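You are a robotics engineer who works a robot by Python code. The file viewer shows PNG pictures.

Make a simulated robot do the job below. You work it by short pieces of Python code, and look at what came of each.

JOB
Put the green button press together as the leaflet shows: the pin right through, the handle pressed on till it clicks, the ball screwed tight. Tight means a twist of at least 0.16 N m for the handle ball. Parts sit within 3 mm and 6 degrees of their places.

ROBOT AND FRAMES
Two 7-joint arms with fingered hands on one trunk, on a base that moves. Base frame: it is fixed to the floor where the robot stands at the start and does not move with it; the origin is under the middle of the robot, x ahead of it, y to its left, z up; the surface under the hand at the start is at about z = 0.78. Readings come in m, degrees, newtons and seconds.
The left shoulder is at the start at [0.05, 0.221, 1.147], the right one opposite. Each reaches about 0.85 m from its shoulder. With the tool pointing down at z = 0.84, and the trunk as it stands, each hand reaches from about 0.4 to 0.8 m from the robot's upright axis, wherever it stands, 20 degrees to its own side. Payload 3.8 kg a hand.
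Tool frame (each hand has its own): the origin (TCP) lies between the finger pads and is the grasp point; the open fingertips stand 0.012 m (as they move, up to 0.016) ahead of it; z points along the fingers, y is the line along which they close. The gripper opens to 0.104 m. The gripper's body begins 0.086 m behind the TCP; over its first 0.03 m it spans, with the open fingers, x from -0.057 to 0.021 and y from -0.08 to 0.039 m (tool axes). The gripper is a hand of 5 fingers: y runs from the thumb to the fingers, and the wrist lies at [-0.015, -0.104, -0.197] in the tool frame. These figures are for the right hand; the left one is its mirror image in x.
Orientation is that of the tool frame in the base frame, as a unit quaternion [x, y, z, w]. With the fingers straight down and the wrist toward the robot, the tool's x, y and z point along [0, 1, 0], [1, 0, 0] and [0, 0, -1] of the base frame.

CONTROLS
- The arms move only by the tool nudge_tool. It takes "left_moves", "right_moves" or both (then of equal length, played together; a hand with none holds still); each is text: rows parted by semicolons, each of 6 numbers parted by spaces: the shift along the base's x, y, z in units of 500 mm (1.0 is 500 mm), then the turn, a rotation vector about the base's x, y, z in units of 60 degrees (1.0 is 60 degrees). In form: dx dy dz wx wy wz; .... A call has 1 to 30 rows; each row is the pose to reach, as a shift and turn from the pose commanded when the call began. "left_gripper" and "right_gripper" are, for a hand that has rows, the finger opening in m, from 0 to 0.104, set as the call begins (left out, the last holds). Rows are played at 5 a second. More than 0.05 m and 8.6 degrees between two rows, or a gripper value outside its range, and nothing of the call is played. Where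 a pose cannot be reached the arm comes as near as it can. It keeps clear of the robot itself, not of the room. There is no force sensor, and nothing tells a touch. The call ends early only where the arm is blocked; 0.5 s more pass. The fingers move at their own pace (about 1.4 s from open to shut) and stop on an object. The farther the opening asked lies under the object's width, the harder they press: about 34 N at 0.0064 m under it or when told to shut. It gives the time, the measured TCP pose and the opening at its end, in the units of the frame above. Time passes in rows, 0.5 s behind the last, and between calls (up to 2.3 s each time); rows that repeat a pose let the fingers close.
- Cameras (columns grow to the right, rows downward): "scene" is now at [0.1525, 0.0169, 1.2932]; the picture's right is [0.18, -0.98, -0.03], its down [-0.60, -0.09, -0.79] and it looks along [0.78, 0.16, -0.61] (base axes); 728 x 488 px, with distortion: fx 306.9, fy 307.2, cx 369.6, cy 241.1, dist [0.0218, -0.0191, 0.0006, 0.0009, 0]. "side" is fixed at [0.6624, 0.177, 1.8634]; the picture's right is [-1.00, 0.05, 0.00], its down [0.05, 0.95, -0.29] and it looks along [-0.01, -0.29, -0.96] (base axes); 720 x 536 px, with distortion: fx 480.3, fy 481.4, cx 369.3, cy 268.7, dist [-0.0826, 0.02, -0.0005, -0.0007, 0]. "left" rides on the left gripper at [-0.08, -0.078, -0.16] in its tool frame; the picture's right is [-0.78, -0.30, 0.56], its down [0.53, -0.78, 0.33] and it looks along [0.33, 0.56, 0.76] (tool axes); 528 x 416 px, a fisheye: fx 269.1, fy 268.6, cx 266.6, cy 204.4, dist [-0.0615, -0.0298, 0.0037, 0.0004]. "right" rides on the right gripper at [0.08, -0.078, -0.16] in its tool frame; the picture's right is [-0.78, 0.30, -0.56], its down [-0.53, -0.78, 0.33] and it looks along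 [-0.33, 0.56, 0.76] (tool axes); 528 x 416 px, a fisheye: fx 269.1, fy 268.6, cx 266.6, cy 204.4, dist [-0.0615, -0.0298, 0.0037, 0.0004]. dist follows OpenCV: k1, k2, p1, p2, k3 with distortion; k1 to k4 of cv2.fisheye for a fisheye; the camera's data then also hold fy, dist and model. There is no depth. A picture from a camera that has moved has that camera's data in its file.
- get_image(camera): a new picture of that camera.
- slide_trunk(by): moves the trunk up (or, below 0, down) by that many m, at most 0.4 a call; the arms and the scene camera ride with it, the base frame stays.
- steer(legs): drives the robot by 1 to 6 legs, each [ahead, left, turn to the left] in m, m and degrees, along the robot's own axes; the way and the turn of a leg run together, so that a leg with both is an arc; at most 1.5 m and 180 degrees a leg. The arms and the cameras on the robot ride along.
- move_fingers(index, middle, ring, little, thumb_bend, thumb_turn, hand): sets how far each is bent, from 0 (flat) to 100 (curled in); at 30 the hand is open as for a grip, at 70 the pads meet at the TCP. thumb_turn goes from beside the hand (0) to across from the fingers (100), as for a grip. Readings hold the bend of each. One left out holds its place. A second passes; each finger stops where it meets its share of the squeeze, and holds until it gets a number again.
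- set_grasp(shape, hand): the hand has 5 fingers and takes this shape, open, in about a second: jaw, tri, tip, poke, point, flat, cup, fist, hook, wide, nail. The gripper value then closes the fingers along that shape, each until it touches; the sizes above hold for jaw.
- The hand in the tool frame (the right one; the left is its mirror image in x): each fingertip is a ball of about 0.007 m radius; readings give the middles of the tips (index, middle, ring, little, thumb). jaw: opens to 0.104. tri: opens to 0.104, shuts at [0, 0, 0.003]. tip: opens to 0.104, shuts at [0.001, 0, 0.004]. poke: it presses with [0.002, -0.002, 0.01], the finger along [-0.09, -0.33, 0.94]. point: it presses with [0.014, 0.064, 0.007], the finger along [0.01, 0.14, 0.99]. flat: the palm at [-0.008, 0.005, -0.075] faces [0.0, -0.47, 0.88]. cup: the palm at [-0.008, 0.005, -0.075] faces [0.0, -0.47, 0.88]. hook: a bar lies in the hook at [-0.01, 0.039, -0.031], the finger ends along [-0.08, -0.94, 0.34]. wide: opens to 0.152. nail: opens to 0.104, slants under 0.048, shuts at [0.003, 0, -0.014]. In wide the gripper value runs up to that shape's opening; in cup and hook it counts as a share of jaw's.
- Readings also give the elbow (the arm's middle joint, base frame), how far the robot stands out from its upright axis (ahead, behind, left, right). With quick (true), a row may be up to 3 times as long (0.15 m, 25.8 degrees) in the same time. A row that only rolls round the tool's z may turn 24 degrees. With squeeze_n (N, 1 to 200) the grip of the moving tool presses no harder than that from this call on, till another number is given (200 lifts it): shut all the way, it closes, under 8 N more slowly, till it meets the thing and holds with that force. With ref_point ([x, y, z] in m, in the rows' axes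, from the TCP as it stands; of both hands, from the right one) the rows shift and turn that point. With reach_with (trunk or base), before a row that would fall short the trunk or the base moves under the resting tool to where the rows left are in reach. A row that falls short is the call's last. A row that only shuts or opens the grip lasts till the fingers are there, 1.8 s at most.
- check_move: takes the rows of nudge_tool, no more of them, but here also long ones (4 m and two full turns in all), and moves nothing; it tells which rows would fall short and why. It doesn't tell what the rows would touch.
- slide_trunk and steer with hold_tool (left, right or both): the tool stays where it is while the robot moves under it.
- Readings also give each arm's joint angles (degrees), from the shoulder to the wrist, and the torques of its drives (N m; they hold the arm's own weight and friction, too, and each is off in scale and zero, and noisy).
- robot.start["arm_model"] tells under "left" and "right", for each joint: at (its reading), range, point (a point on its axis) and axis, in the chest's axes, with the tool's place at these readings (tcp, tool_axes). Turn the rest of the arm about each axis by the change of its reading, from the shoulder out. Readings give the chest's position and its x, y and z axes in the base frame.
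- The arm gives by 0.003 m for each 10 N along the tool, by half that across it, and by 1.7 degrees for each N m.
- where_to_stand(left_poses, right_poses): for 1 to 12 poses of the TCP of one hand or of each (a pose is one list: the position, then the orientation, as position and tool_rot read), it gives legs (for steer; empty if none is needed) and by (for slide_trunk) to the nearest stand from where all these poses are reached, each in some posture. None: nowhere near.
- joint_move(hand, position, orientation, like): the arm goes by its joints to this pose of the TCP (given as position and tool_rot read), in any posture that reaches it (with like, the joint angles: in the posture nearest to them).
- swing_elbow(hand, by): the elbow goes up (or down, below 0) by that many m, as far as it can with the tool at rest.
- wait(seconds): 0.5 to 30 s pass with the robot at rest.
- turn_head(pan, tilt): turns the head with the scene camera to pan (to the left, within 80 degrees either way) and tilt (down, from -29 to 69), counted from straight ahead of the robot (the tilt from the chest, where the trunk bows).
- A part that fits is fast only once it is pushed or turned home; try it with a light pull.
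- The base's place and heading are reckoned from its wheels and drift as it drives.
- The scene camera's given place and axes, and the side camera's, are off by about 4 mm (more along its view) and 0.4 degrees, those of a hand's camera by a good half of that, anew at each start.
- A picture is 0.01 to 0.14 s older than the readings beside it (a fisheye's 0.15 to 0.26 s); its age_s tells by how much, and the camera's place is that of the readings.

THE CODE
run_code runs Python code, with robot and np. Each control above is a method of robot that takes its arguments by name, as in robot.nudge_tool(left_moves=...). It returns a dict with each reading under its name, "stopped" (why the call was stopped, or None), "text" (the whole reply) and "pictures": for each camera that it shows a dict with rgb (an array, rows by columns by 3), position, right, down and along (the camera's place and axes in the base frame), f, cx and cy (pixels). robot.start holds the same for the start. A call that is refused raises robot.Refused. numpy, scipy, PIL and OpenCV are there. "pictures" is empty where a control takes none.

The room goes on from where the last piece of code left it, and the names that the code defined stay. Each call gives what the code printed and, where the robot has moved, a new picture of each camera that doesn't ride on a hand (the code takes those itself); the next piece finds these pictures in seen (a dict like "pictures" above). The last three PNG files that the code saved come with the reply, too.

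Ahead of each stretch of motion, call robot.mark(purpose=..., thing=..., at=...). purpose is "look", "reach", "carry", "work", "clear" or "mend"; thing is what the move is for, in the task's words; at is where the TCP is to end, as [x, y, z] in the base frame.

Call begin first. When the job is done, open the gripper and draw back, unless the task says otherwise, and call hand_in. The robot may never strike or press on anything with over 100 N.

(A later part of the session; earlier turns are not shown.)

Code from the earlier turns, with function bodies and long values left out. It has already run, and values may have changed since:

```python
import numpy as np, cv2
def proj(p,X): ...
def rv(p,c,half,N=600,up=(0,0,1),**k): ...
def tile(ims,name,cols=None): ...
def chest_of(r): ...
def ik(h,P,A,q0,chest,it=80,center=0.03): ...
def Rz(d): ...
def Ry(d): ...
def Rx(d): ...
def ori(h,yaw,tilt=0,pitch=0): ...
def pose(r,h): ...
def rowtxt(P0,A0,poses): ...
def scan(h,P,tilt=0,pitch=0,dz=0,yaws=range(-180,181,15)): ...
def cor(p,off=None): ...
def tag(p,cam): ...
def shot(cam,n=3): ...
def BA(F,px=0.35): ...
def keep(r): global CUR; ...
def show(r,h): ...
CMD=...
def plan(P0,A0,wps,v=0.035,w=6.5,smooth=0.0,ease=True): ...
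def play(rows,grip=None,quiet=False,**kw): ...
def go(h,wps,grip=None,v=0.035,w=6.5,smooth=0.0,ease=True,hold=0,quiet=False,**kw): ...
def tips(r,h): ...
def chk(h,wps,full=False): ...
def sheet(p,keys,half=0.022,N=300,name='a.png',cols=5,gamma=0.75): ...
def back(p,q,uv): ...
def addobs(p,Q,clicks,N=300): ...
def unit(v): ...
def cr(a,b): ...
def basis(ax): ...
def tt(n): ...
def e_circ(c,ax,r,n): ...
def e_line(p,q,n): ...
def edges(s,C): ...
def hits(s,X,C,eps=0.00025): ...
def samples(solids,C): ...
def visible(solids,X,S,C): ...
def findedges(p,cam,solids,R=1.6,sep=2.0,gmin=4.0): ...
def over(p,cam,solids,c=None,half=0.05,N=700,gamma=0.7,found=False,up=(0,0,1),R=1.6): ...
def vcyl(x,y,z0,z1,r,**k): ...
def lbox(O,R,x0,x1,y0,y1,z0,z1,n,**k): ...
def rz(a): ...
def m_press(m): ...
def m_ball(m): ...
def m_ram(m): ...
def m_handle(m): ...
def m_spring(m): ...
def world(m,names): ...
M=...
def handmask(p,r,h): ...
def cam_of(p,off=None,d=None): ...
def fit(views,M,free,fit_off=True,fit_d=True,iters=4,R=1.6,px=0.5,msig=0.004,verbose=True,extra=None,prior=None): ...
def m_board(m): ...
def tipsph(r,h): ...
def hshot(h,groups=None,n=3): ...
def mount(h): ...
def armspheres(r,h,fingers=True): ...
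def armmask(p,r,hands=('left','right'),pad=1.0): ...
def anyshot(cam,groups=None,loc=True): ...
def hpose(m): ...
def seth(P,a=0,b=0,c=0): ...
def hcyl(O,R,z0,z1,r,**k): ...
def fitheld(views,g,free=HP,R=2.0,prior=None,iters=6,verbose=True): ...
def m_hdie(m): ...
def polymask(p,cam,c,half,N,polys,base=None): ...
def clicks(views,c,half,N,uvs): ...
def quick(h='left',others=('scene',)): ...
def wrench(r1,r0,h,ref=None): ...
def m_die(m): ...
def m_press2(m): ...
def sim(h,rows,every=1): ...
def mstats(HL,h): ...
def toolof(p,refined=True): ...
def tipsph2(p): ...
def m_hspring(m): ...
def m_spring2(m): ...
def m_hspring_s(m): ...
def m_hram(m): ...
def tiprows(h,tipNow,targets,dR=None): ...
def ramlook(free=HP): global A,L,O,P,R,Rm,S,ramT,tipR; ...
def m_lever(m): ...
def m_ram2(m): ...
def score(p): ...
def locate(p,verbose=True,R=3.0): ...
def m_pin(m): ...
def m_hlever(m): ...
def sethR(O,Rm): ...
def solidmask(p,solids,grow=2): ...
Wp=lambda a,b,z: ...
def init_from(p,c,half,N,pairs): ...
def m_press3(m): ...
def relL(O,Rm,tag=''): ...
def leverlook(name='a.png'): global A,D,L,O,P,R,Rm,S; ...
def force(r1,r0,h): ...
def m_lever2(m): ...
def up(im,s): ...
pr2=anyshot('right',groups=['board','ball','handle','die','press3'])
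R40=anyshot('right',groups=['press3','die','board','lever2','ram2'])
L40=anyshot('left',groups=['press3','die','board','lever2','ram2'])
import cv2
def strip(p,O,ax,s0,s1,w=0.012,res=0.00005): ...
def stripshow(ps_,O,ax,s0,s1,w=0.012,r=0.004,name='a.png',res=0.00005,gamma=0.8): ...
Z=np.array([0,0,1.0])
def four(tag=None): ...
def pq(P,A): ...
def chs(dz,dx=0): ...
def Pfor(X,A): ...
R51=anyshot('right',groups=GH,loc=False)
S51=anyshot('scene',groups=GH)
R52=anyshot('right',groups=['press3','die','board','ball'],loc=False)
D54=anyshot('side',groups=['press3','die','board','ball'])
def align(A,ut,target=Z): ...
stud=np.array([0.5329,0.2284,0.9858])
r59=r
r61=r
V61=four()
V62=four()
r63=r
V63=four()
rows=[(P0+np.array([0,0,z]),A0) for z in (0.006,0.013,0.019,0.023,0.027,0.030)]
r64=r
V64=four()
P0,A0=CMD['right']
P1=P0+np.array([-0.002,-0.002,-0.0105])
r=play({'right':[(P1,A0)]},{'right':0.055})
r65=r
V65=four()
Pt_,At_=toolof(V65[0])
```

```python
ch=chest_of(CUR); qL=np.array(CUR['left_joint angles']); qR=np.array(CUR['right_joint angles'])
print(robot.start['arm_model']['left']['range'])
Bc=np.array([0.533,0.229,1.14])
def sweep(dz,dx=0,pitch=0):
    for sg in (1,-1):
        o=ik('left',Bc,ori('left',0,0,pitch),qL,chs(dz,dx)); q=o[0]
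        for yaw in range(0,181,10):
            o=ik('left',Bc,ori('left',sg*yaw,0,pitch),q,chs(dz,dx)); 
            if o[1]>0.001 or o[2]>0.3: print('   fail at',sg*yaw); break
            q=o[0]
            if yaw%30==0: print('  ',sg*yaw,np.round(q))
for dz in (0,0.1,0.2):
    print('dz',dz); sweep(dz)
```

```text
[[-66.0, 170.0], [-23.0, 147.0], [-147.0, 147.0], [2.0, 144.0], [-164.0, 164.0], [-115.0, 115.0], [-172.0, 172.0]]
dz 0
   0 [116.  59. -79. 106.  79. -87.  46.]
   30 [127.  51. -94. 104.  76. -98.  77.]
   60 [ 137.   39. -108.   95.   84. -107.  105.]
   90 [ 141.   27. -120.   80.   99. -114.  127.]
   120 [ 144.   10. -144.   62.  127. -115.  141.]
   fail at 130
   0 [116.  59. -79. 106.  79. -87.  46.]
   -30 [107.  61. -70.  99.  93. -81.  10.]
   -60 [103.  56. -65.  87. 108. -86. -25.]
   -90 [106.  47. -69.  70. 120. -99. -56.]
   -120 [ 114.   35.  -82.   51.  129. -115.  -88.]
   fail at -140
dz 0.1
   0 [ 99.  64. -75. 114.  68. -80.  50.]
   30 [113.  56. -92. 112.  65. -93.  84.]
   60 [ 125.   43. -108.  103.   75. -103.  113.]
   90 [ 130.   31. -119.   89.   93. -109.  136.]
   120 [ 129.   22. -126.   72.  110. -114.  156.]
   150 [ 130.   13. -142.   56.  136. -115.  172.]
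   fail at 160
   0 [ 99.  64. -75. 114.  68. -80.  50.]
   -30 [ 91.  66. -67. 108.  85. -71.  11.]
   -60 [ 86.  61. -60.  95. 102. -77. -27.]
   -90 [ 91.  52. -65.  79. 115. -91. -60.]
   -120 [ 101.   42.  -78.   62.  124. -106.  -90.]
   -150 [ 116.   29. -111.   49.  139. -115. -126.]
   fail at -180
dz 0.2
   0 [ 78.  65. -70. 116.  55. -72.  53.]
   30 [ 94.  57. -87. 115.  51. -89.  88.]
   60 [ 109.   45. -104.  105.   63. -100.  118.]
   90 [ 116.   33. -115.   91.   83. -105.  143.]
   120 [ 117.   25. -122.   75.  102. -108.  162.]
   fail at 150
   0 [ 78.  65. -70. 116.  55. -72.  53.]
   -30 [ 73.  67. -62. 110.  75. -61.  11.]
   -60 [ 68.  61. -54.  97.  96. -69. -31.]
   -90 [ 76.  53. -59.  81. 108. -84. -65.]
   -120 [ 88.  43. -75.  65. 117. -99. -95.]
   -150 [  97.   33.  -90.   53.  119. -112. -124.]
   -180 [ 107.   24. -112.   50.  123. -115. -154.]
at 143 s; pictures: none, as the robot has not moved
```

```python
P0,A0=CMD['right']; PL0,AL0=CMD['left']
xt=A0[:,0].copy(); xt[2]=0; xt/=np.linalg.norm(xt)
wR=[(P0+np.array([0.002,0,0.045]),A0),(P0+np.array([0.006,-0.012,0.085]),A0),(np.array([0.53,0.10,1.165]),ori('right',20,0)),(np.array([0.44,-0.24,1.13]),ori('right',0,0))]
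rowsR=plan(P0,A0,wR,v=0.036,smooth=0.7)
ballC=np.array([M['ax'],M['ay'],M['az']])
Ab=ori('left',-15,0)
gb=np.array([0,0.003,0.003])
Pb=ballC-Ab@gb
wL=[(np.array([0.425,0.24,0.925]),ori('left',-3,0)),(np.array([0.43,0.11,0.915]),ori('left',-10,0)),(Pb+np.array([-0.006,0.012,0.068]),Ab),(Pb+np.array([0,0,0.05]),Ab)]
rowsL=plan(PL0,AL0,wL,v=0.03,smooth=1.0)
print(len(rowsR),len(rowsL))
rowsL=[(PL0,AL0)]*6+rowsL+[rowsL[-1]]
rowsR=rowsR+[rowsR[-1]]*(len(rowsL)-len(rowsR))
print(len(rowsR),len(rowsL))
for i,((a,_),(b,_)) in enumerate(zip(rowsR,rowsL)): print(i,np.round(a,3),np.round(b,3))
chk('right',wR); chk('left',wL)
sim('right',rowsR,3); sim('left',rowsL,3)
```

```text
18 14
21 21
0 [0.526 0.223 1.076] [0.445 0.283 0.925]
1 [0.528 0.219 1.108] [0.445 0.283 0.925]
2 [0.53  0.206 1.135] [0.445 0.283 0.925]
3 [0.531 0.18  1.149] [0.445 0.283 0.925]
4 [0.531 0.147 1.156] [0.445 0.283 0.925]
5 [0.529 0.114 1.161] [0.445 0.283 0.925]
6 [0.524 0.081 1.162] [0.44  0.271 0.925]
7 [0.516 0.049 1.16 ] [0.432 0.246 0.924]
8 [0.508 0.016 1.156] [0.428 0.22  0.923]
9 [ 0.499 -0.017  1.153] [0.427 0.193 0.921]
10 [ 0.49  -0.049  1.15 ] [0.428 0.166 0.919]
11 [ 0.482 -0.082  1.146] [0.43  0.14  0.917]
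12 [ 0.473 -0.114  1.143] [0.434 0.114 0.913]
13 [ 0.465 -0.147  1.14 ] [0.442 0.09  0.906]
14 [ 0.456 -0.18   1.136] [0.452 0.066 0.898]
15 [ 0.447 -0.212  1.133] [0.463 0.044 0.889]
16 [ 0.442 -0.232  1.131] [0.474 0.021 0.88 ]
17 [ 0.44 -0.24  1.13] [0.484 0.001 0.867]
18 [ 0.44 -0.24  1.13] [ 0.49  -0.01   0.858]
19 [ 0.44 -0.24  1.13] [ 0.492 -0.015  0.854]
20 [ 0.44 -0.24  1.13] [ 0.492 -0.015  0.854]
every row is in reach
every row is in reach
[0.5263 0.2232 1.0757] [ 116.   -7.  -90.   70. -106.   68. -125.] 0.0 [ 0.325 -0.157  1.234]
[0.5309 0.1798 1.1488] [ 121.   -2.  -85.   69.  -99.   74. -130.] 0.0 [ 0.318 -0.182  1.265]
[0.5242 0.0812 1.1622] [ 123.   14.  -85.   84.  -96.   81. -127.] 0.0 [ 0.313 -0.263  1.273]
[ 0.4991 -0.0167  1.153 ] [ 124.   32.  -85.  102.  -96.   84. -121.] 0.0 [ 0.286 -0.351  1.264]
[ 0.4732 -0.1145  1.1429] [ 125.   51.  -85.  116.  -95.   86. -121.] 0.0 [ 0.236 -0.427  1.243]
[ 0.4473 -0.2123  1.1329] [ 125.   69.  -85.  124.  -95.   88. -126.] 0.0 [ 0.168 -0.482  1.21 ]
[ 0.44 -0.24  1.13] [ 125.   74.  -84.  125.  -95.   88. -129.] 0.0 [ 0.147 -0.492  1.199]
[ 0.44 -0.24  1.13] [ 124.   74.  -84.  125.  -95.   89. -129.] 0.0 [ 0.147 -0.492  1.199]
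[0.445 0.283 0.925] [ 69.  88. -66. 134.  57. -63.  54.] 0.0 [0.092 0.513 1.139]
[0.445 0.283 0.925] [ 69.  88. -65. 134.  57. -63.  54.] 0.0 [0.092 0.513 1.139]
[0.4401 0.2706 0.9249] [ 69.  87. -65. 135.  56. -64.  55.] 0.0 [0.096 0.512 1.136]
[0.4272 0.1931 0.9213] [ 69.  74. -66. 139.  50. -73.  61.] 0.0 [0.149 0.496 1.107]
[0.434  0.1141 0.9125] [ 70.  57. -70. 135.  44. -82.  65.] 0.0 [0.218 0.452 1.072]
[0.463  0.0436 0.8894] [ 71.  41. -74. 123.  39. -82.  65.] 0.0 [0.268 0.394 1.048]
[ 0.4897 -0.0101  0.858 ] [ 71.  30. -78. 111.  35. -79.  64.] 0.0 [0.292 0.344 1.032]
[ 0.4919 -0.0147  0.8541] [ 71.  29. -78. 110.  34. -78.  64.] 0.0 [0.294 0.34  1.031]
at 143 s; pictures: scene, side
```

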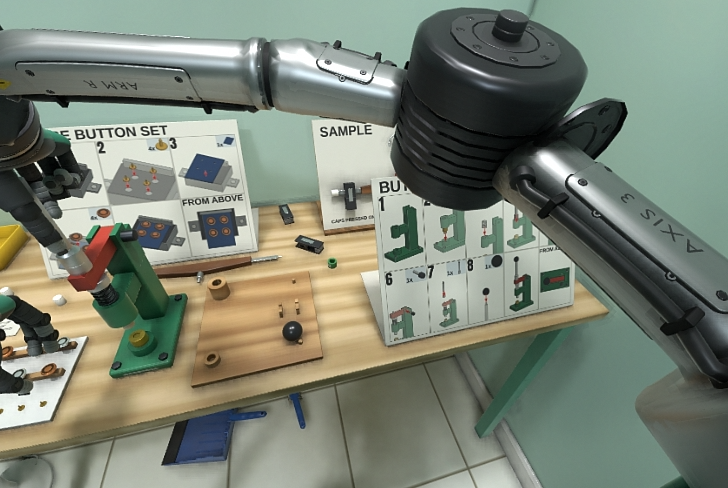

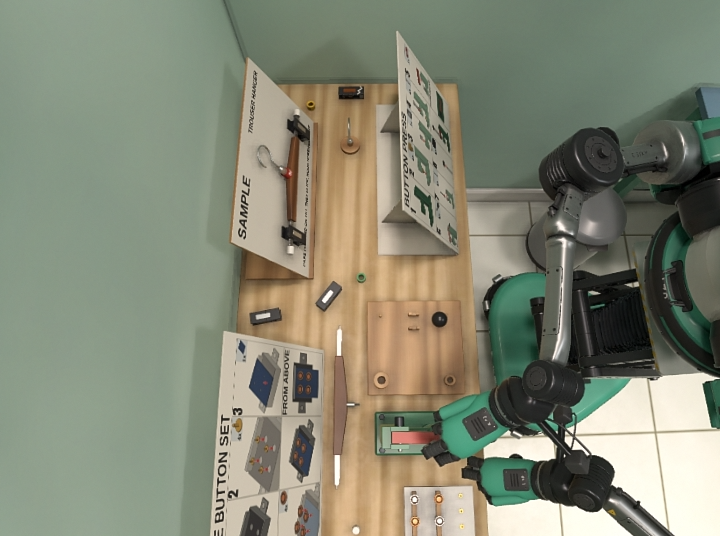

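```python
wR=[(P0+np.array([0.004,0,0.045]),A0),(P0+np.array([0.011,-0.012,0.087]),A0),(np.array([0.535,0.10,1.165]),ori('right',20,0)),(np.array([0.46,-0.22,1.13]),ori('right',0,0))]
rowsR=plan(P0,A0,wR,v=0.036,smooth=0.7)
rowsR=rowsR+[rowsR[-1]]*(len(rowsL)-len(rowsR))
robot.mark(purpose='reach',thing='ball',at=list(map(float,Pb)))
r=play({'right':rowsR,'left':rowsL},{'left':0.047}); r66=r
GB=['press3','die','board','ball']
L66=anyshot('left',groups=GB,loc=False); PtL,AtL=locate(L66)
print('ball in tool',AtL.T@(ballC-PtL)*1000)
S66=anyshot('scene',groups=['press3','die','board','lever2','ram2']); D66=anyshot('side',groups=GB)
im1=over(L66,cam_of(L66),world(M,['ball']),c=ballC,half=0.04,N=800,gamma=0.5)
tile([im1,up(L66['rgb'],800/416).astype(np.uint8)[:800,107:907]],'a.png')
```

```text
t 148.1 stopped None right P [ 0.4587 -0.2185  1.1329] w 0.0559 bend [48.0, 49.0, 95.0, 96.0, 49.0, 100.0]
  q [122.5, 67.8, -82.9, 121.9, -96.7, 88.6, -126.1] tau [6.66, -2.19, 9.99, -3.41, -0.44, -0.26, 0.0] chest [0.0118, -0.0003, 1.1518]
  dev mm [-1.3  1.5  2.9] deg [-0.1621 -0.1621 -0.1621]
  tips [[0.0078, 0.0347, 0.0037], [-0.008, 0.0346, 0.0041], [-0.0249, -0.0071, -0.0556], [-0.0359, -0.0081, -0.0619], [-0.0001, -0.0357, 0.003]]
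t 148.1 stopped None left P [ 0.4912 -0.0156  0.8549] w 0.0438 bend [52.0, 52.0, 95.0, 96.0, 53.0, 100.0]
  q [71.2, 29.2, -78.3, 109.7, 34.6, -78.2, 63.6] tau [15.03, -0.48, 7.02, 2.31, -0.66, 0.54, 0.09] chest [0.0118, -0.0003, 1.1518]
  dev mm [-0.7329 -0.9141  0.8427] deg [ 0.      0.     -0.1143]
  tips [[-0.0083, 0.0299, 0.0052], [0.0089, 0.0307, 0.0037], [0.0244, -0.0066, -0.0552], [0.036, -0.0096, -0.0622], [0.0, -0.0314, 0.0027]]
[(112, 0.204)]

  d left [ 1.77  2.76 -0.76] [ 0.032 -0.13   0.092]
  tool(img) [489.8671 -16.2813 854.1441]  -cmd [-2.0658 -1.5955  0.0867] [-0.1355  0.0603 -0.0153]  read-cmd [-0.7329 -0.9141  0.8427]
ball in tool [ 2.2127  4.6033 53.0794]
[(302, 0.215)]

  d scene [ 0.17 -0.13  0.08] [ 0.025 -0.004  0.028]
at 148 s; pictures: scene, side, a.png
```

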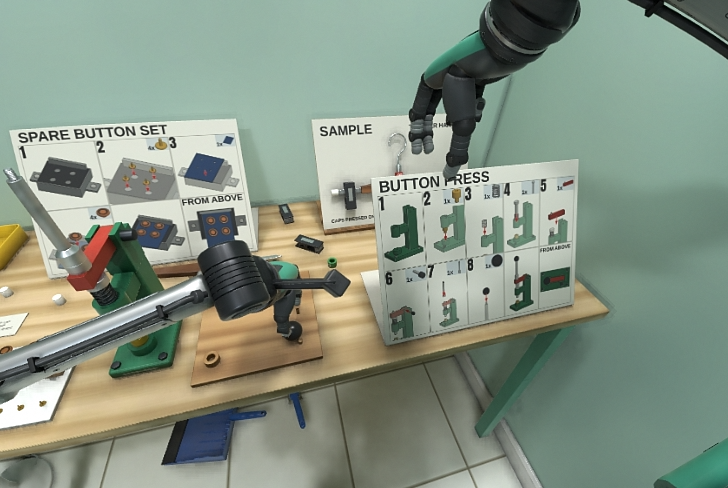

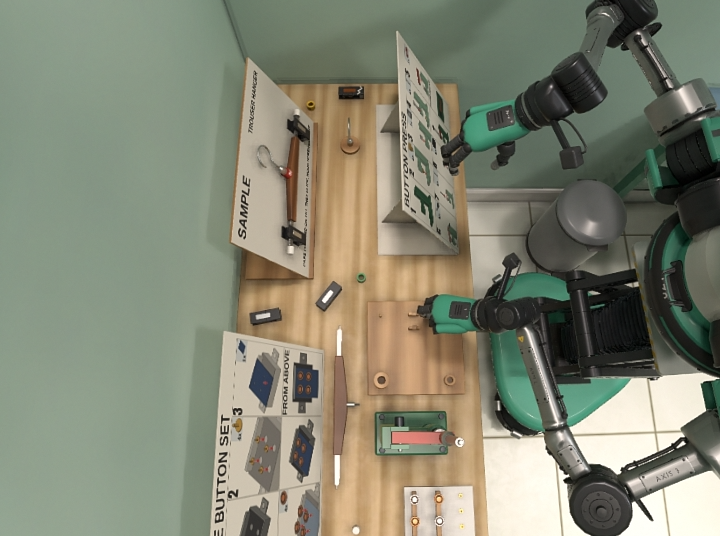

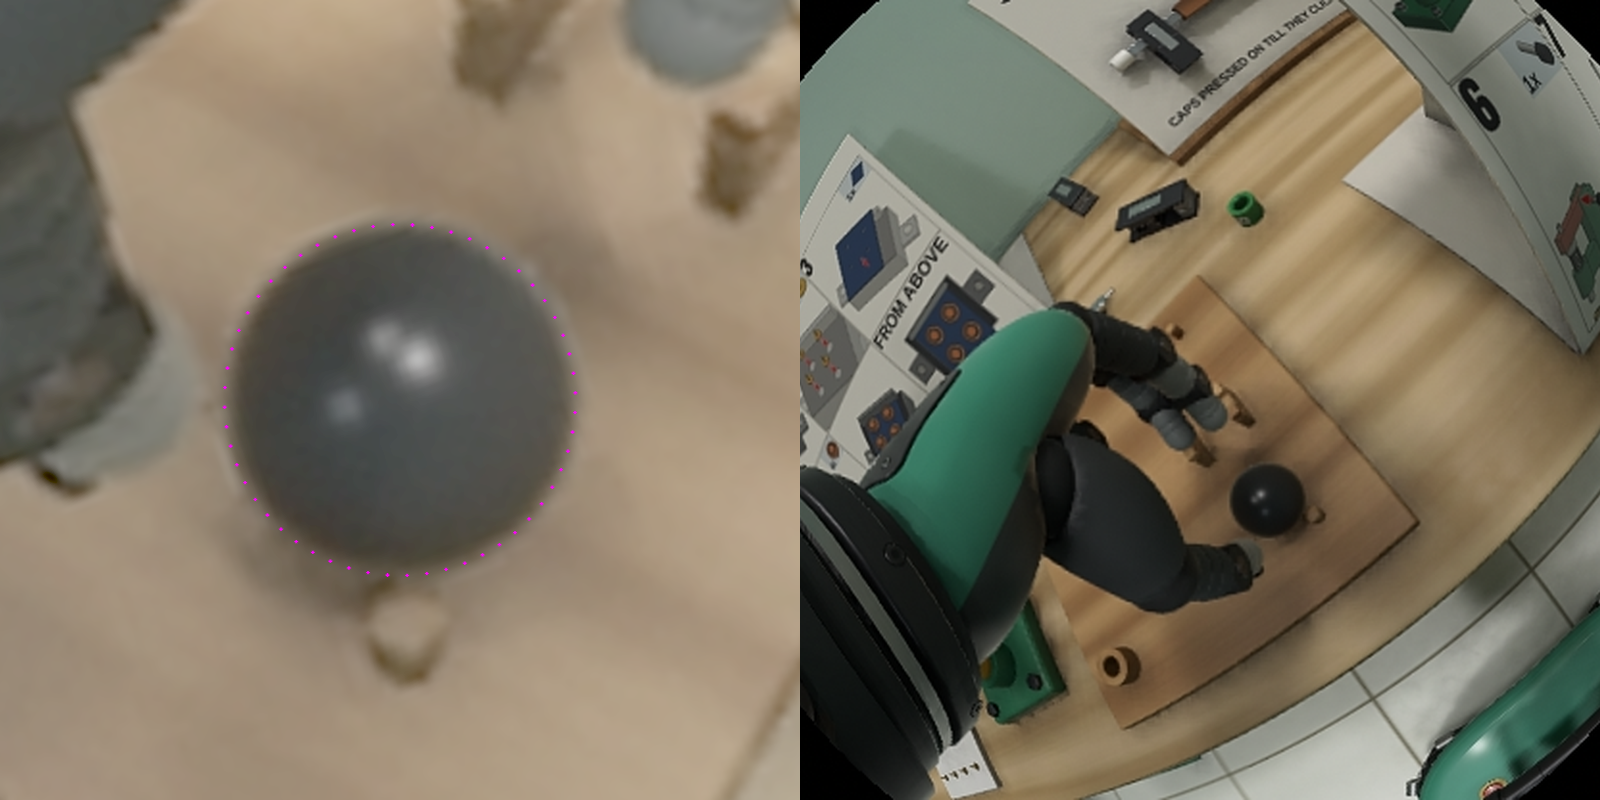

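```python
vs=[pr2,R51,R52,R40,L66,L40,S51,D54]
ims=[rv(cam_of(p),ballC-np.array([0,0,0.005]),0.04,N=450,gamma=0.55) for p in vs]
tile(ims,'a.png',4)
for p in vs: print(p['cam'],np.round(cam_of(p)['position'],3))
print(clicks([cam_of(pr2),cam_of(L66)],ballC,0.04,800,[(400,400),(405,625)]) if False else '')
```

```text
right [0.474 0.01  1.017]
right [0.53  0.034 1.127]
right [0.533 0.033 1.033]
right [0.529 0.193 1.149]
left [ 0.393 -0.074  1.014]
left [0.366 0.203 1.085]
scene [ 0.153 -0.029  1.283]
side [0.671 0.184 1.861]
at 148 s; pictures: a.png
```

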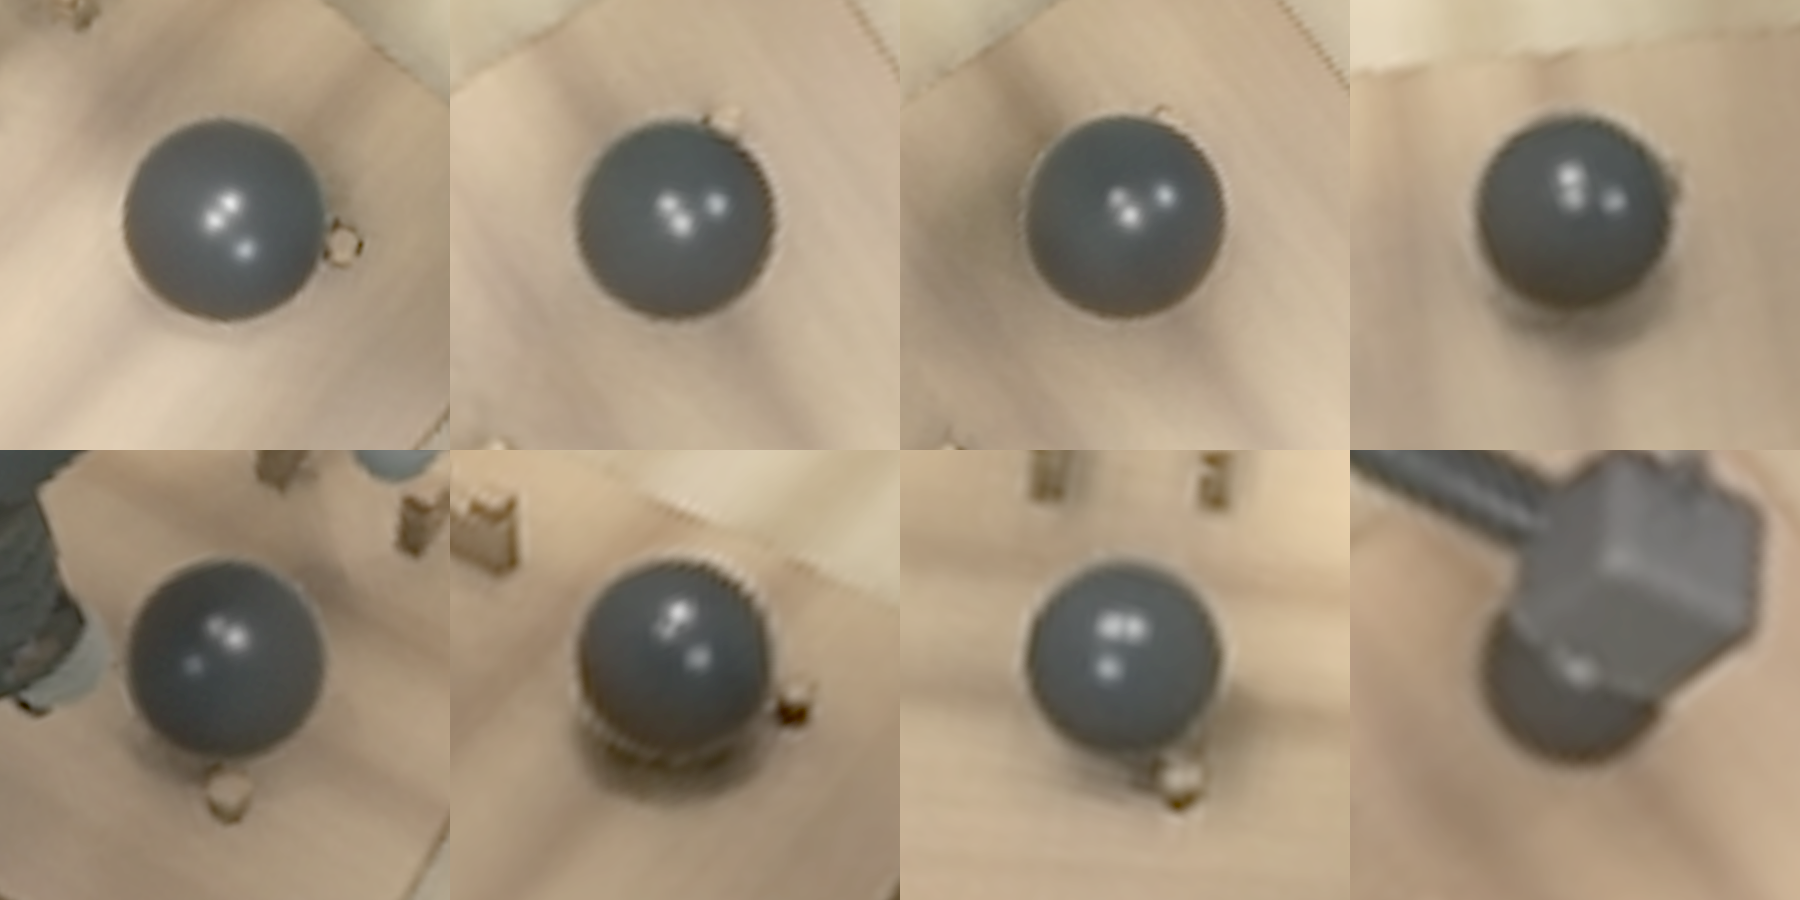

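```python
sp=robot.start['pictures']; print(sp.keys())
ims=[]
for k in sp:
    p=dict(sp[k]); 
    try:
        ims.append(rv(p,ballC-np.array([0,0,0.005]),0.05,N=450,gamma=0.55))
    except Exception as e: print(k,e)
tile(ims,'a.png',4)
pics=[(k,v) for k,v in globals().items() if isinstance(v,dict) and 'rgb' in v and 'cam' in v]
print([(k,v['cam'],'d' in v) for k,v in pics])
print(m_ball(M))
```

```text
dict_keys(['scene', 'right', 'left', 'side'])
[('c', 'right', True), ('S1', 'scene', True), ('D1', 'side', True), ('S0', 'scene', True), ('L0', 'left', True), ('R0', 'right', True), ('L', 'left', True), ('D', 'side', True), ('R', 'right', True), ('q', 'left', True), ('L1', 'left', True), ('L2', 'left', False), ('S2', 'scene', False), ('D2', 'side', False), ('L2b', 'left', True), ('L3', 'left', True), ('S3', 'scene', False), ('D3', 'side', False), ('L3b', 'left', True), ('L4', 'left', True), ('S4', 'scene', False), ('D4', 'side', False), ('L5', 'left', True), ('S5', 'scene', True), ('D5', 'side', False), ('R5', 'right', True), ('L6', 'left', True), ('S6', 'scene', True), ('R6', 'right', True), ('L7', 'left', True), ('S7', 'scene', True), ('R7', 'right', True), ('L8', 'left', True), ('S8', 'scene', True), ('R8', 'right', True), ('D8', 'side', False), ('L9', 'left', True), ('S9', 'scene', True), ('R9', 'right', True), ('L10', 'left', True), ('S10', 'scene', True), ('R10', 'right', True), ('D10', 'side', True), ('L11', 'left', True), ('S11', 'scene', True), ('D11', 'side', True), ('L12', 'left', True), ('S12', 'scene', True), ('L13', 'left', True), ('S13', 'scene', True), ('R13', 'right', True), ('L14', 'left', True), ('S14', 'scene', True), ('R14', 'right', True), ('L15', 'left', True), ('S15', 'scene', True), ('R15', 'right', True), ('D15', 'side', True), ('L16', 'left',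 True), ('S16', 'scene', True), ('R16', 'right', True), ('L17', 'left', True), ('S17', 'scene', True), ('R17', 'right', True), ('L18', 'left', True), ('S18', 'scene', True), ('R18', 'right', True), ('S', 'scene', True), ('L21', 'left', True), ('S21', 'scene', True), ('R21', 'right', True), ('cam', 'left', True), ('L22', 'left', True), ('S22', 'scene', True), ('R22', 'right', True), ('L23', 'left', True), ('S23', 'scene', True), ('L24', 'left', True), ('S24', 'scene', True), ('L25', 'left', True), ('S25', 'scene', True), ('R25', 'right', True), ('D25', 'side', True), ('cS1', 'scene', True), ('cD1', 'side', True), ('cS0', 'scene', True), ('cR0', 'right', True), ('L28', 'left', True), ('R28', 'right', True), ('S28', 'scene', True), ('D28', 'side', True), ('cR', 'right', True), ('R29', 'right', True), ('L29', 'left', True), ('D29', 'side', True), ('pr', 'right', True), ('pl', 'left', False), ('ps', 'scene', False), ('pd', 'side', False), ('pr2', 'right', True), ('R40', 'right', True), ('L40', 'left', True), ('S40', 'scene', True), ('D40', 'side', True), ('R41', 'right', True), ('L41', 'left', True), ('S41', 'scene', True), ('D41', 'side', True), ('R42', 'right', True), ('L42', 'left', True), ('S42', 'scene', True), ('D42', 'side', True), ('R51', 'right', True), ('S51', 'scene', True), ('R52', 'right', True), ('S52', 'scene', True), ('R53', 'right', True), ('S53', 'scene', True), ('R54', 'right', True), ('S54', 'scene', True), ('L54', 'left', True), ('D54', 'side', True), ('L66', 'left', True), ('S66', 'scene', True), ('D66', 'side', True)]
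[{'k': 'sph', 'c': array([ 0.4948, -0.0155,  0.8011]), 'r': np.float64(0.017508104052911626), 'n': 56}]
at 148 s; pictures: a.png
```

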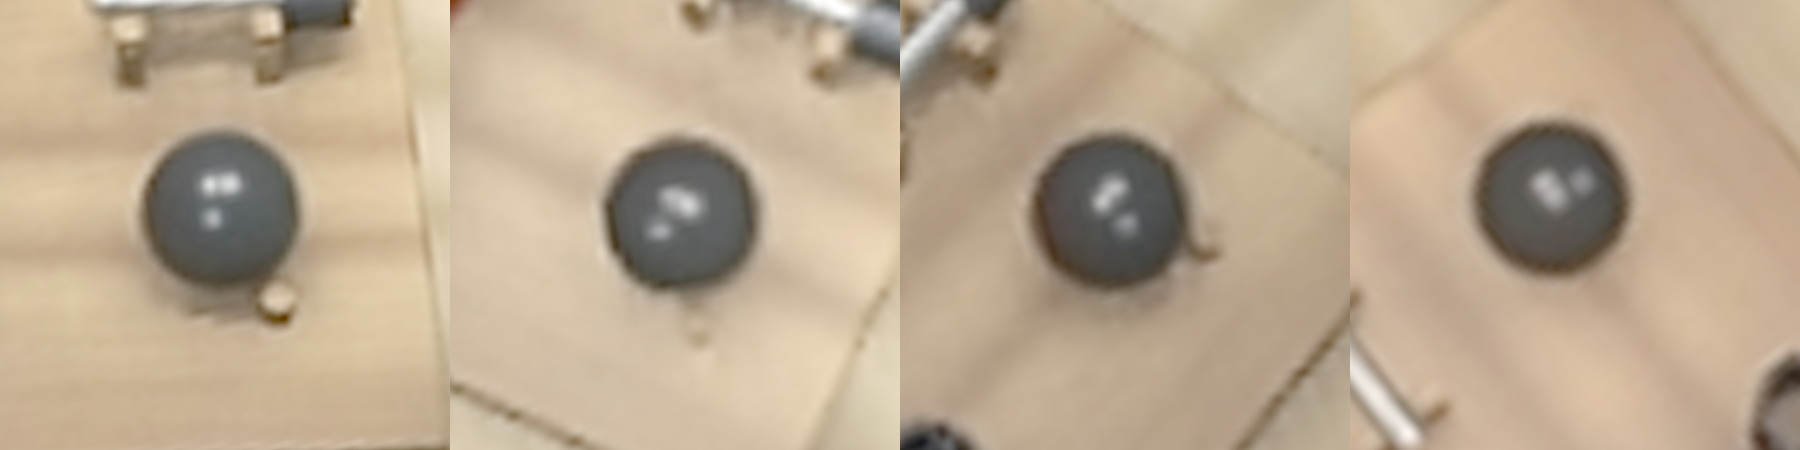

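```python
from scipy.optimize import least_squares
from scipy.ndimage import map_coordinates
def circ_edges(p,C,r,n=72,span=0.004):
    c=cam_of(p); E=np.array(c['position']); v=C-E; D=np.linalg.norm(v); v/=D
    a=np.cross(v,Z); a/=np.linalg.norm(a); b=np.cross(v,a)
    th=np.linspace(0,2*np.pi,n,endpoint=False); rr=np.linspace(r-span,r+span,41)
    dirs=np.cos(th)[:,None]*a+np.sin(th)[:,None]*b
    X=C+rr[None,:,None]*dirs[:,None,:]
    uv=proj(c,X.reshape(-1,3)).reshape(n,41,2)
    g=np.asarray(p['rgb'],float); H,W=g.shape[:2]
    if uv.min()<3 or uv[...,0].max()>W-4 or uv[...,1].max()>H-4: return None
    lum=map_coordinates(g[...,0],[uv[...,1],uv[...,0]],order=3,mode='nearest')
    out=[]
    for i in range(n):
        lo=lum[i,:6].mean(); hi=lum[i,-6:].mean()
        if hi-lo<45 or lo>80: continue
        k=np.argmax(lum[i]>(lo+hi)/2)
        if k<5 or k>36: continue
        f=((lo+hi)/2-lum[i,k-1])/(lum[i,k]-lum[i,k-1]); ri=rr[k-1]+f*(rr[1]-rr[0])
        d=C+ri*dirs[i]-E; out.append(d/np.linalg.norm(d))
    return (E,np.array(out),D) if len(out)>30 else None
obs=[];names=[]
for k,p in pics:
    if 'd' not in p or k in('c','q','L','R','D','S','cam','cR') or k.startswith('c'): continue
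    try: o=circ_edges(p,ballC,0.0175)
    except Exception as e: continue
    if o is not None and o[2]<0.65: obs.append(o); names.append(k)
def res1(o,C,r):
    E,ds,D=o; w=C-E
    return np.linalg.norm(np.cross(ds,w),axis=1)-r
def resall(x): return np.concatenate([res1(o,x[:3],x[3])/(o[2]/0.3)*1000 for o in obs])
s=least_squares(resall,np.r_[ballC,0.0175],loss='soft_l1',f_scale=0.3); print(s.x*1000,'board',M['zd']*1000)
for k,o in zip(names,obs):
    s1=least_squares(lambda x:np.r_[res1(o,s.x[:3]+x[:3]/1000,x[3]/1000)*1000,10*(x[:3]@((s.x[:3]-o[0])/o[2]))],[0,0,0,17.5],loss='soft_l1',f_scale=0.3)
    v=s.x[:3]-o[0]; print(k,'D %.2f el %.0f az %.0f'%(o[2],np.degrees(np.arcsin(-v[2]/np.linalg.norm(v))),np.degrees(np.arctan2(-v[1],-v[0]))),len(o[1]),np.round(s1.x,2))
```

```text
[494.8751 -15.4934 800.6009  17.5881] board 785.1185117834333
S1 D 0.59 el 55 az -178 67 [-0.07  0.38 -0.04 17.57]
S0 D 0.59 el 55 az 174 71 [-0.04  0.28 -0.04 17.57]
L0 D 0.53 el 67 az 127 71 [-0.18 -0.06 -0.03 17.61]
R0 D 0.55 el 74 az -157 72 [ 0.08  0.14  0.04 17.48]
L1 D 0.34 el 67 az 138 70 [-0.15 -0.06 -0.03 17.63]
L2b D 0.27 el 52 az 140 52 [-0.02 -0.14  0.06 17.66]
L3 D 0.23 el 52 az 137 54 [ 0.51 -0.56  0.58 17.59]
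L3b D 0.23 el 52 az 137 52 [-0.03 -0.13  0.05 17.68]
L4 D 0.22 el 52 az 137 57 [ 0.54 -0.33  0.48 17.59]
S5 D 0.59 el 55 az -178 64 [-0.09  0.04 -0.07 17.6 ]
R5 D 0.55 el 74 az -157 72 [ 0.28  0.01  0.08 17.54]
S6 D 0.59 el 55 az -178 64 [-0.07  0.07 -0.05 17.6 ]
R6 D 0.55 el 74 az -157 72 [ 0.3   0.04  0.08 17.5 ]
S7 D 0.59 el 55 az -178 65 [-0.07  0.04 -0.05 17.6 ]
R7 D 0.55 el 74 az -157 72 [ 0.29  0.03  0.08 17.56]
S8 D 0.59 el 55 az -178 64 [-0.05  0.04 -0.03 17.61]
R8 D 0.55 el 73 az -157 72 [ 0.22 -0.01  0.06 17.53]
S9 D 0.59 el 55 az -178 64 [-0.08  0.05 -0.05 17.61]
R9 D 0.55 el 74 az -157 72 [ 0.2   0.02  0.06 17.52]
L10 D 0.22 el 77 az 174 72 [ 0.02  0.01  0.   17.73]
R10 D 0.55 el 74 az -157 72 [ 0.15 -0.15  0.02 17.45]
L11 D 0.22 el 67 az -154 63 [-0.1   0.11 -0.02 17.64]
S11 D 0.59 el 55 az -178 57 [-0.11  0.11 -0.08 17.51]
L12 D 0.20 el 64 az -157 59 [ 0.19 -1.23 -0.15 17.53]
S12 D 0.59 el 55 az -178 58 [-0.19  0.13 -0.13 17.54]
L13 D 0.36 el 66 az 87 67 [ 0.14 -0.05  0.02 17.58]
S13 D 0.59 el 55 az -178 67 [-0.05  0.15 -0.03 17.55]
R13 D 0.55 el 74 az -157 72 [ 0.24  0.11  0.08 17.53]
L14 D 0.34 el 65 az 88 64 [ 0.17 -0.   -0.   17.58]
S14 D 0.59 el 55 az -178 67 [ 0.04  0.14  0.03 17.57]
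R14 D 0.55 el 74 az -157 72 [ 0.26 -0.04  0.07 17.53]
L15 D 0.30 el 72 az 19 60 [ 0.1  -0.   -0.03 17.65]
S15 D 0.59 el 55 az -178 67 [-0.07 -0.02 -0.05 17.55]
R15 D 0.55 el 74 az -157 72 [ 0.3  -0.01  0.08 17.5 ]
L16 D 0.26 el 70 az 19 55 [ 1.29 -0.87 -0.33 17.61]
S16 D 0.59 el 55 az -178 67 [ 0.01  0.01  0.01 17.56]
R16 D 0.55 el 74 az -157 72 [ 0.28 -0.02  0.07 17.53]
L17 D 0.28 el 72 az 18 55 [ 1.31 -1.05 -0.3  17.64]
S17 D 0.59 el 55 az -178 67 [-0.05 -0.02 -0.03 17.55]
R17 D 0.55 el 74 az -157 72 [ 0.27 -0.02  0.07 17.51]
L18 D 0.47 el 67 az 104 70 [-0.13  0.05 -0.03 17.62]
S18 D 0.59 el 55 az -178 67 [-0.01  0.14 -0.   17.58]
R18 D 0.55 el 74 az -157 72 [ 0.24  0.    0.06 17.52]
L21 D 0.36 el 61 az 105 59 [-0.12  0.06 -0.05 17.55]
S21 D 0.59 el 55 az -178 67 [-0.04  0.1  -0.03 17.61]
R21 D 0.55 el 74 az -157 72 [ 0.23  0.02  0.07 17.52]
L22 D 0.36 el 78 az 119 72 [ 0.12 -0.21  0.05 17.69]
S22 D 0.59 el 55 az -178 67 [-0.18  0.09 -0.13 17.62]
R22 D 0.55 el 74 az -157 72 [ 0.06 -0.06  0.01 17.53]
L23 D 0.24 el 62 az -13 50 [-0.11  0.05  0.06 17.57]
S23 D 0.59 el 55 az -178 59 [-0.15  0.1  -0.11 17.48]
L24 D 0.20 el 59 az -12 47 [ 0.06  0.24 -0.   17.64]
S24 D 0.59 el 55 az -178 53 [-0.04  0.34 -0.02 17.45]
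L25 D 0.51 el 50 az 86 72 [ 0.09 -0.12  0.1  17.5 ]
S25 D 0.59 el 55 az -178 68 [-0.1   0.25 -0.07 17.54]
R25 D 0.55 el 74 az -157 72 [-0.1   0.06 -0.02 17.53]
L28 D 0.38 el 48 az 121 42 [-0.2  -0.   -0.09 17.3 ]
R28 D 0.21 el 80 az 121 72 [-0.02  0.01 -0.   17.62]
S28 D 0.59 el 55 az -178 60 [-0.06  0.26 -0.03 17.47]
R29 D 0.18 el 79 az 127 71 [ 0.01  0.04 -0.   17.68]
L29 D 0.38 el 48 az 121 31 [-0.25  0.08 -0.18 17.34]
pr D 0.18 el 79 az 128 71 [-0.01  0.04 -0.01 17.68]
pr2 D 0.22 el 81 az 129 72 [-0.09 -0.02 -0.01 17.67]
R40 D 0.41 el 59 az 81 59 [ 0.2   0.27 -0.18 17.58]
L40 D 0.38 el 48 az 121 48 [-0.11  0.04 -0.08 17.42]
S40 D 0.59 el 55 az -178 59 [-0.09  0.22 -0.05 17.49]
R41 D 0.41 el 58 az 80 60 [-0.32  0.12 -0.04 17.58]
L41 D 0.38 el 48 az 121 48 [-0.13  0.1  -0.14 17.47]
S41 D 0.59 el 55 az -178 59 [-0.12  0.19 -0.08 17.52]
R42 D 0.41 el 58 az 81 59 [-0.09  0.28 -0.17 17.59]
L42 D 0.38 el 48 az 121 47 [-0.03  0.05 -0.05 17.39]
S42 D 0.59 el 55 az -178 58 [-0.12  0.19 -0.08 17.51]
R51 D 0.33 el 79 az 55 72 [-0.11  0.19 -0.02 17.6 ]
S51 D 0.59 el 55 az -178 64 [-0.13  0.22 -0.08 17.48]
R52 D 0.24 el 75 az 52 66 [-0.09 -0.08  0.03 17.62]
S52 D 0.59 el 55 az -178 56 [-0.22  0.38 -0.15 17.35]
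R53 D 0.24 el 75 az 52 67 [-0.12 -0.06  0.03 17.62]
S53 D 0.59 el 55 az -178 57 [-0.22  0.34 -0.15 17.37]
R54 D 0.29 el 78 az 51 72 [-0.15 -0.06  0.03 17.58]
S54 D 0.59 el 55 az -178 58 [-0.16  0.24 -0.1  17.45]
L54 D 0.38 el 48 az 121 51 [-0.04 -0.02 -0.   17.39]
L66 D 0.24 el 61 az -150 59 [ 0.1   0.    0.05 17.48]
S66 D 0.59 el 55 az -178 47 [-0.15  0.16 -0.1  17.47]
at 148 s; pictures: none, as the robot has not moved
```

```python
ballC=s.x[:3].copy(); rB=0.0176
M['ax'],M['ay'],M['az']=ballC; M['ar']=rB
P0,A0=CMD['left']
bt=AtL.T@(ballC-PtL); print(bt*1000)
Pg=P0+A0@(bt-np.array([0,0.0028,0.0040]))
print(Pg)
robot.mark(purpose='reach',thing='ball',at=list(map(float,Pg)))
d=Pg-P0
rows=[(P0+np.array([d[0]*min(1,2*f),d[1]*min(1,2*f),d[2]*f]),A0) for f in (0.18,0.45,0.7,0.88,0.97,1.0)]
r=play({'left':rows}); rb=r
print(force(r,r66,'left'))
L67=anyshot('left',groups=GB,loc=False); PtL,AtL=locate(L67)
print('ball in tool',AtL.T@(ballC-PtL)*1000)
def ballfit(p,C0,r=None):
    r=r or rB; C=C0.copy()
    for it in range(3):
        o=circ_edges(p,C,r)
        if o is None: return None
        s1=least_squares(lambda x:res1(o,x/1000,r)*1000,C*1000,loss='soft_l1',f_scale=0.2); C=s1.x/1000
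    return C,len(o[1])
print(ballfit(L67,ballC))
im1=over(L67,cam_of(L67),world(M,['ball']),c=ballC,half=0.05,N=800,gamma=0.5)
S67=anyshot('scene',groups=['press3','die','board','lever2','ram2'])
tile([im1,rv(cam_of(S67),ballC,0.06,N=800,gamma=0.6)],'a.png')
```

```text
[ 2.1954  4.6545 53.5359]
[ 0.4943 -0.013   0.8045]
t 149.7 stopped None left P [ 0.493  -0.0162  0.8041] w 0.0438 bend [52.0, 52.0, 95.0, 96.0, 53.0, 100.0]
  q [67.8, 29.0, -81.9, 106.1, 29.8, -72.7, 65.0] tau [14.91, -0.55, 6.9, 2.54, -0.67, 0.52, 0.13] chest [0.0123, -0.0003, 1.1514]
  dev mm [-1.2924 -3.1548 -0.4214] deg [ 0.      0.     -0.1143]
  tips [[-0.0083, 0.0299, 0.0052], [0.0089, 0.0307, 0.0037], [0.0244, -0.0066, -0.0552], [0.036, -0.0096, -0.0622], [0.0, -0.0314, 0.0027]]
[ 0.1735  0.035  -0.1463]
[(46, 0.217)]

  d left [ 0.8   1.09 -0.19] [ 0.045 -0.011  0.103]
  tool(img) [491.6596 -15.4567 803.85  ]  -cmd [-2.6328 -2.4115 -0.6715] [-0.0504  0.0314  0.1218]  read-cmd [-1.2924 -3.1548 -0.4214]
ball in tool [0.7934 3.1181 3.2474]
None
[(461, 0.283)]

  d scene [-0.37 -0.32  0.6 ] [ 0.052 -0.012 -0.006]
at 150 s; pictures: scene, side, a.png
```

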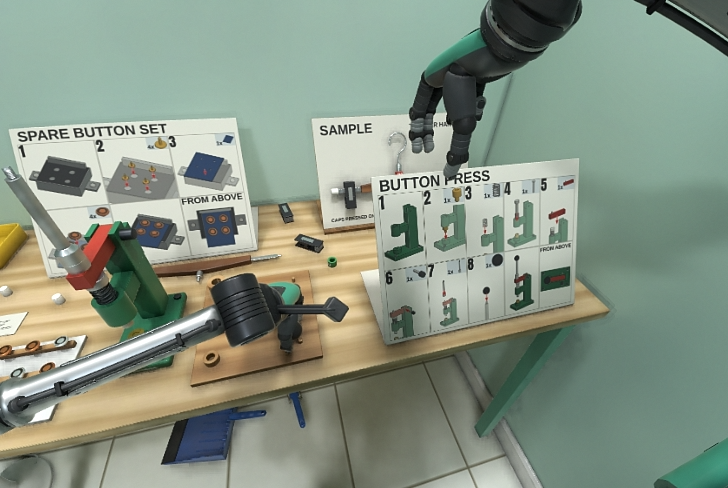

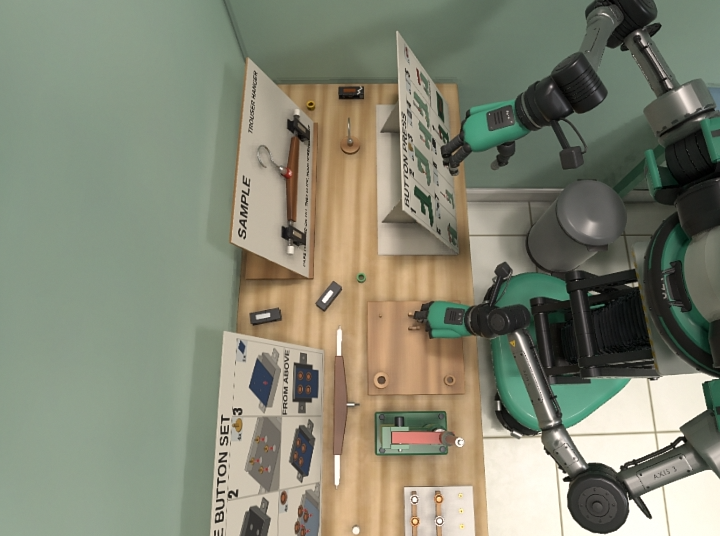

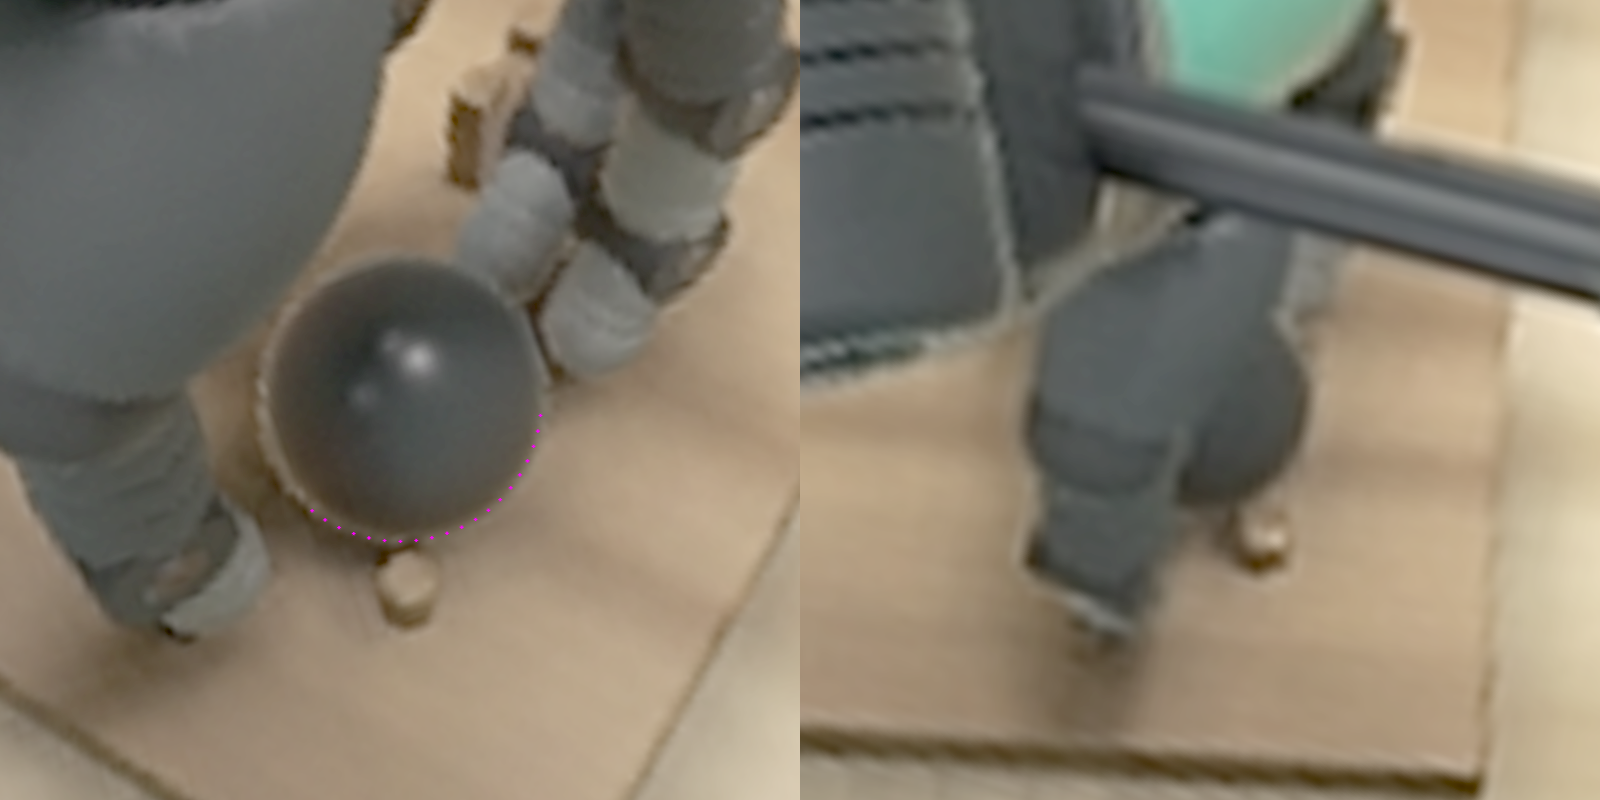

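```python
P0,A0=CMD['left']
r=play({'left':[(P0,A0)]},{'left':0.0},squeeze_n=10); rg=r
print(force(r,rb,'left'))
L68=anyshot('left',groups=['press3','die','board'],loc=False); L68['d']=L67['d'].copy()
c67=cam_of(L67)
for k in ('position','right','down','along'): print(k,np.array(L68[k])-np.array(L67[k]))
L68b=dict(L67); L68b['rgb']=L68['rgb']; L68b.pop('f32',None)
im1=rv(cam_of(L67),ballC,0.04,N=800,gamma=0.5); im2=rv(cam_of(L68b),ballC,0.04,N=800,gamma=0.5)
for im in (im1,im2): cv2.circle(im,(400,400),int(rB/0.04*400*1.004),(255,0,255),1)
tile([im1,im2],'a.png')
```

```text
t 150.8 stopped None left P [ 0.493  -0.0164  0.8041] w 0.0259 bend [61.0, 61.0, 95.0, 96.0, 58.0, 100.0]
  q [67.8, 29.0, -82.0, 106.1, 29.7, -72.7, 65.0] tau [15.19, -0.22, 7.04, 2.7, -0.6, 0.46, 0.1] chest [0.0123, -0.0003, 1.1513]
  dev mm [-1.2924 -3.3548 -0.4214] deg [ 0.      0.     -0.1143]
  tips [[-0.0089, 0.0182, 0.0038], [0.0091, 0.0192, 0.0041], [0.0244, -0.0066, -0.0552], [0.0359, -0.0072, -0.062], [-0.0001, -0.0248, 0.0034]]
[ 0.7756 -0.6452 -0.9099]
position [-0.0001 -0.0002  0.    ]
right [-0.0001  0.0001 -0.0001]
down [ 0.0003  0.0001 -0.0001]
along [ 0.0001 -0.0002  0.0002]
at 151 s; pictures: scene, side, a.png
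```

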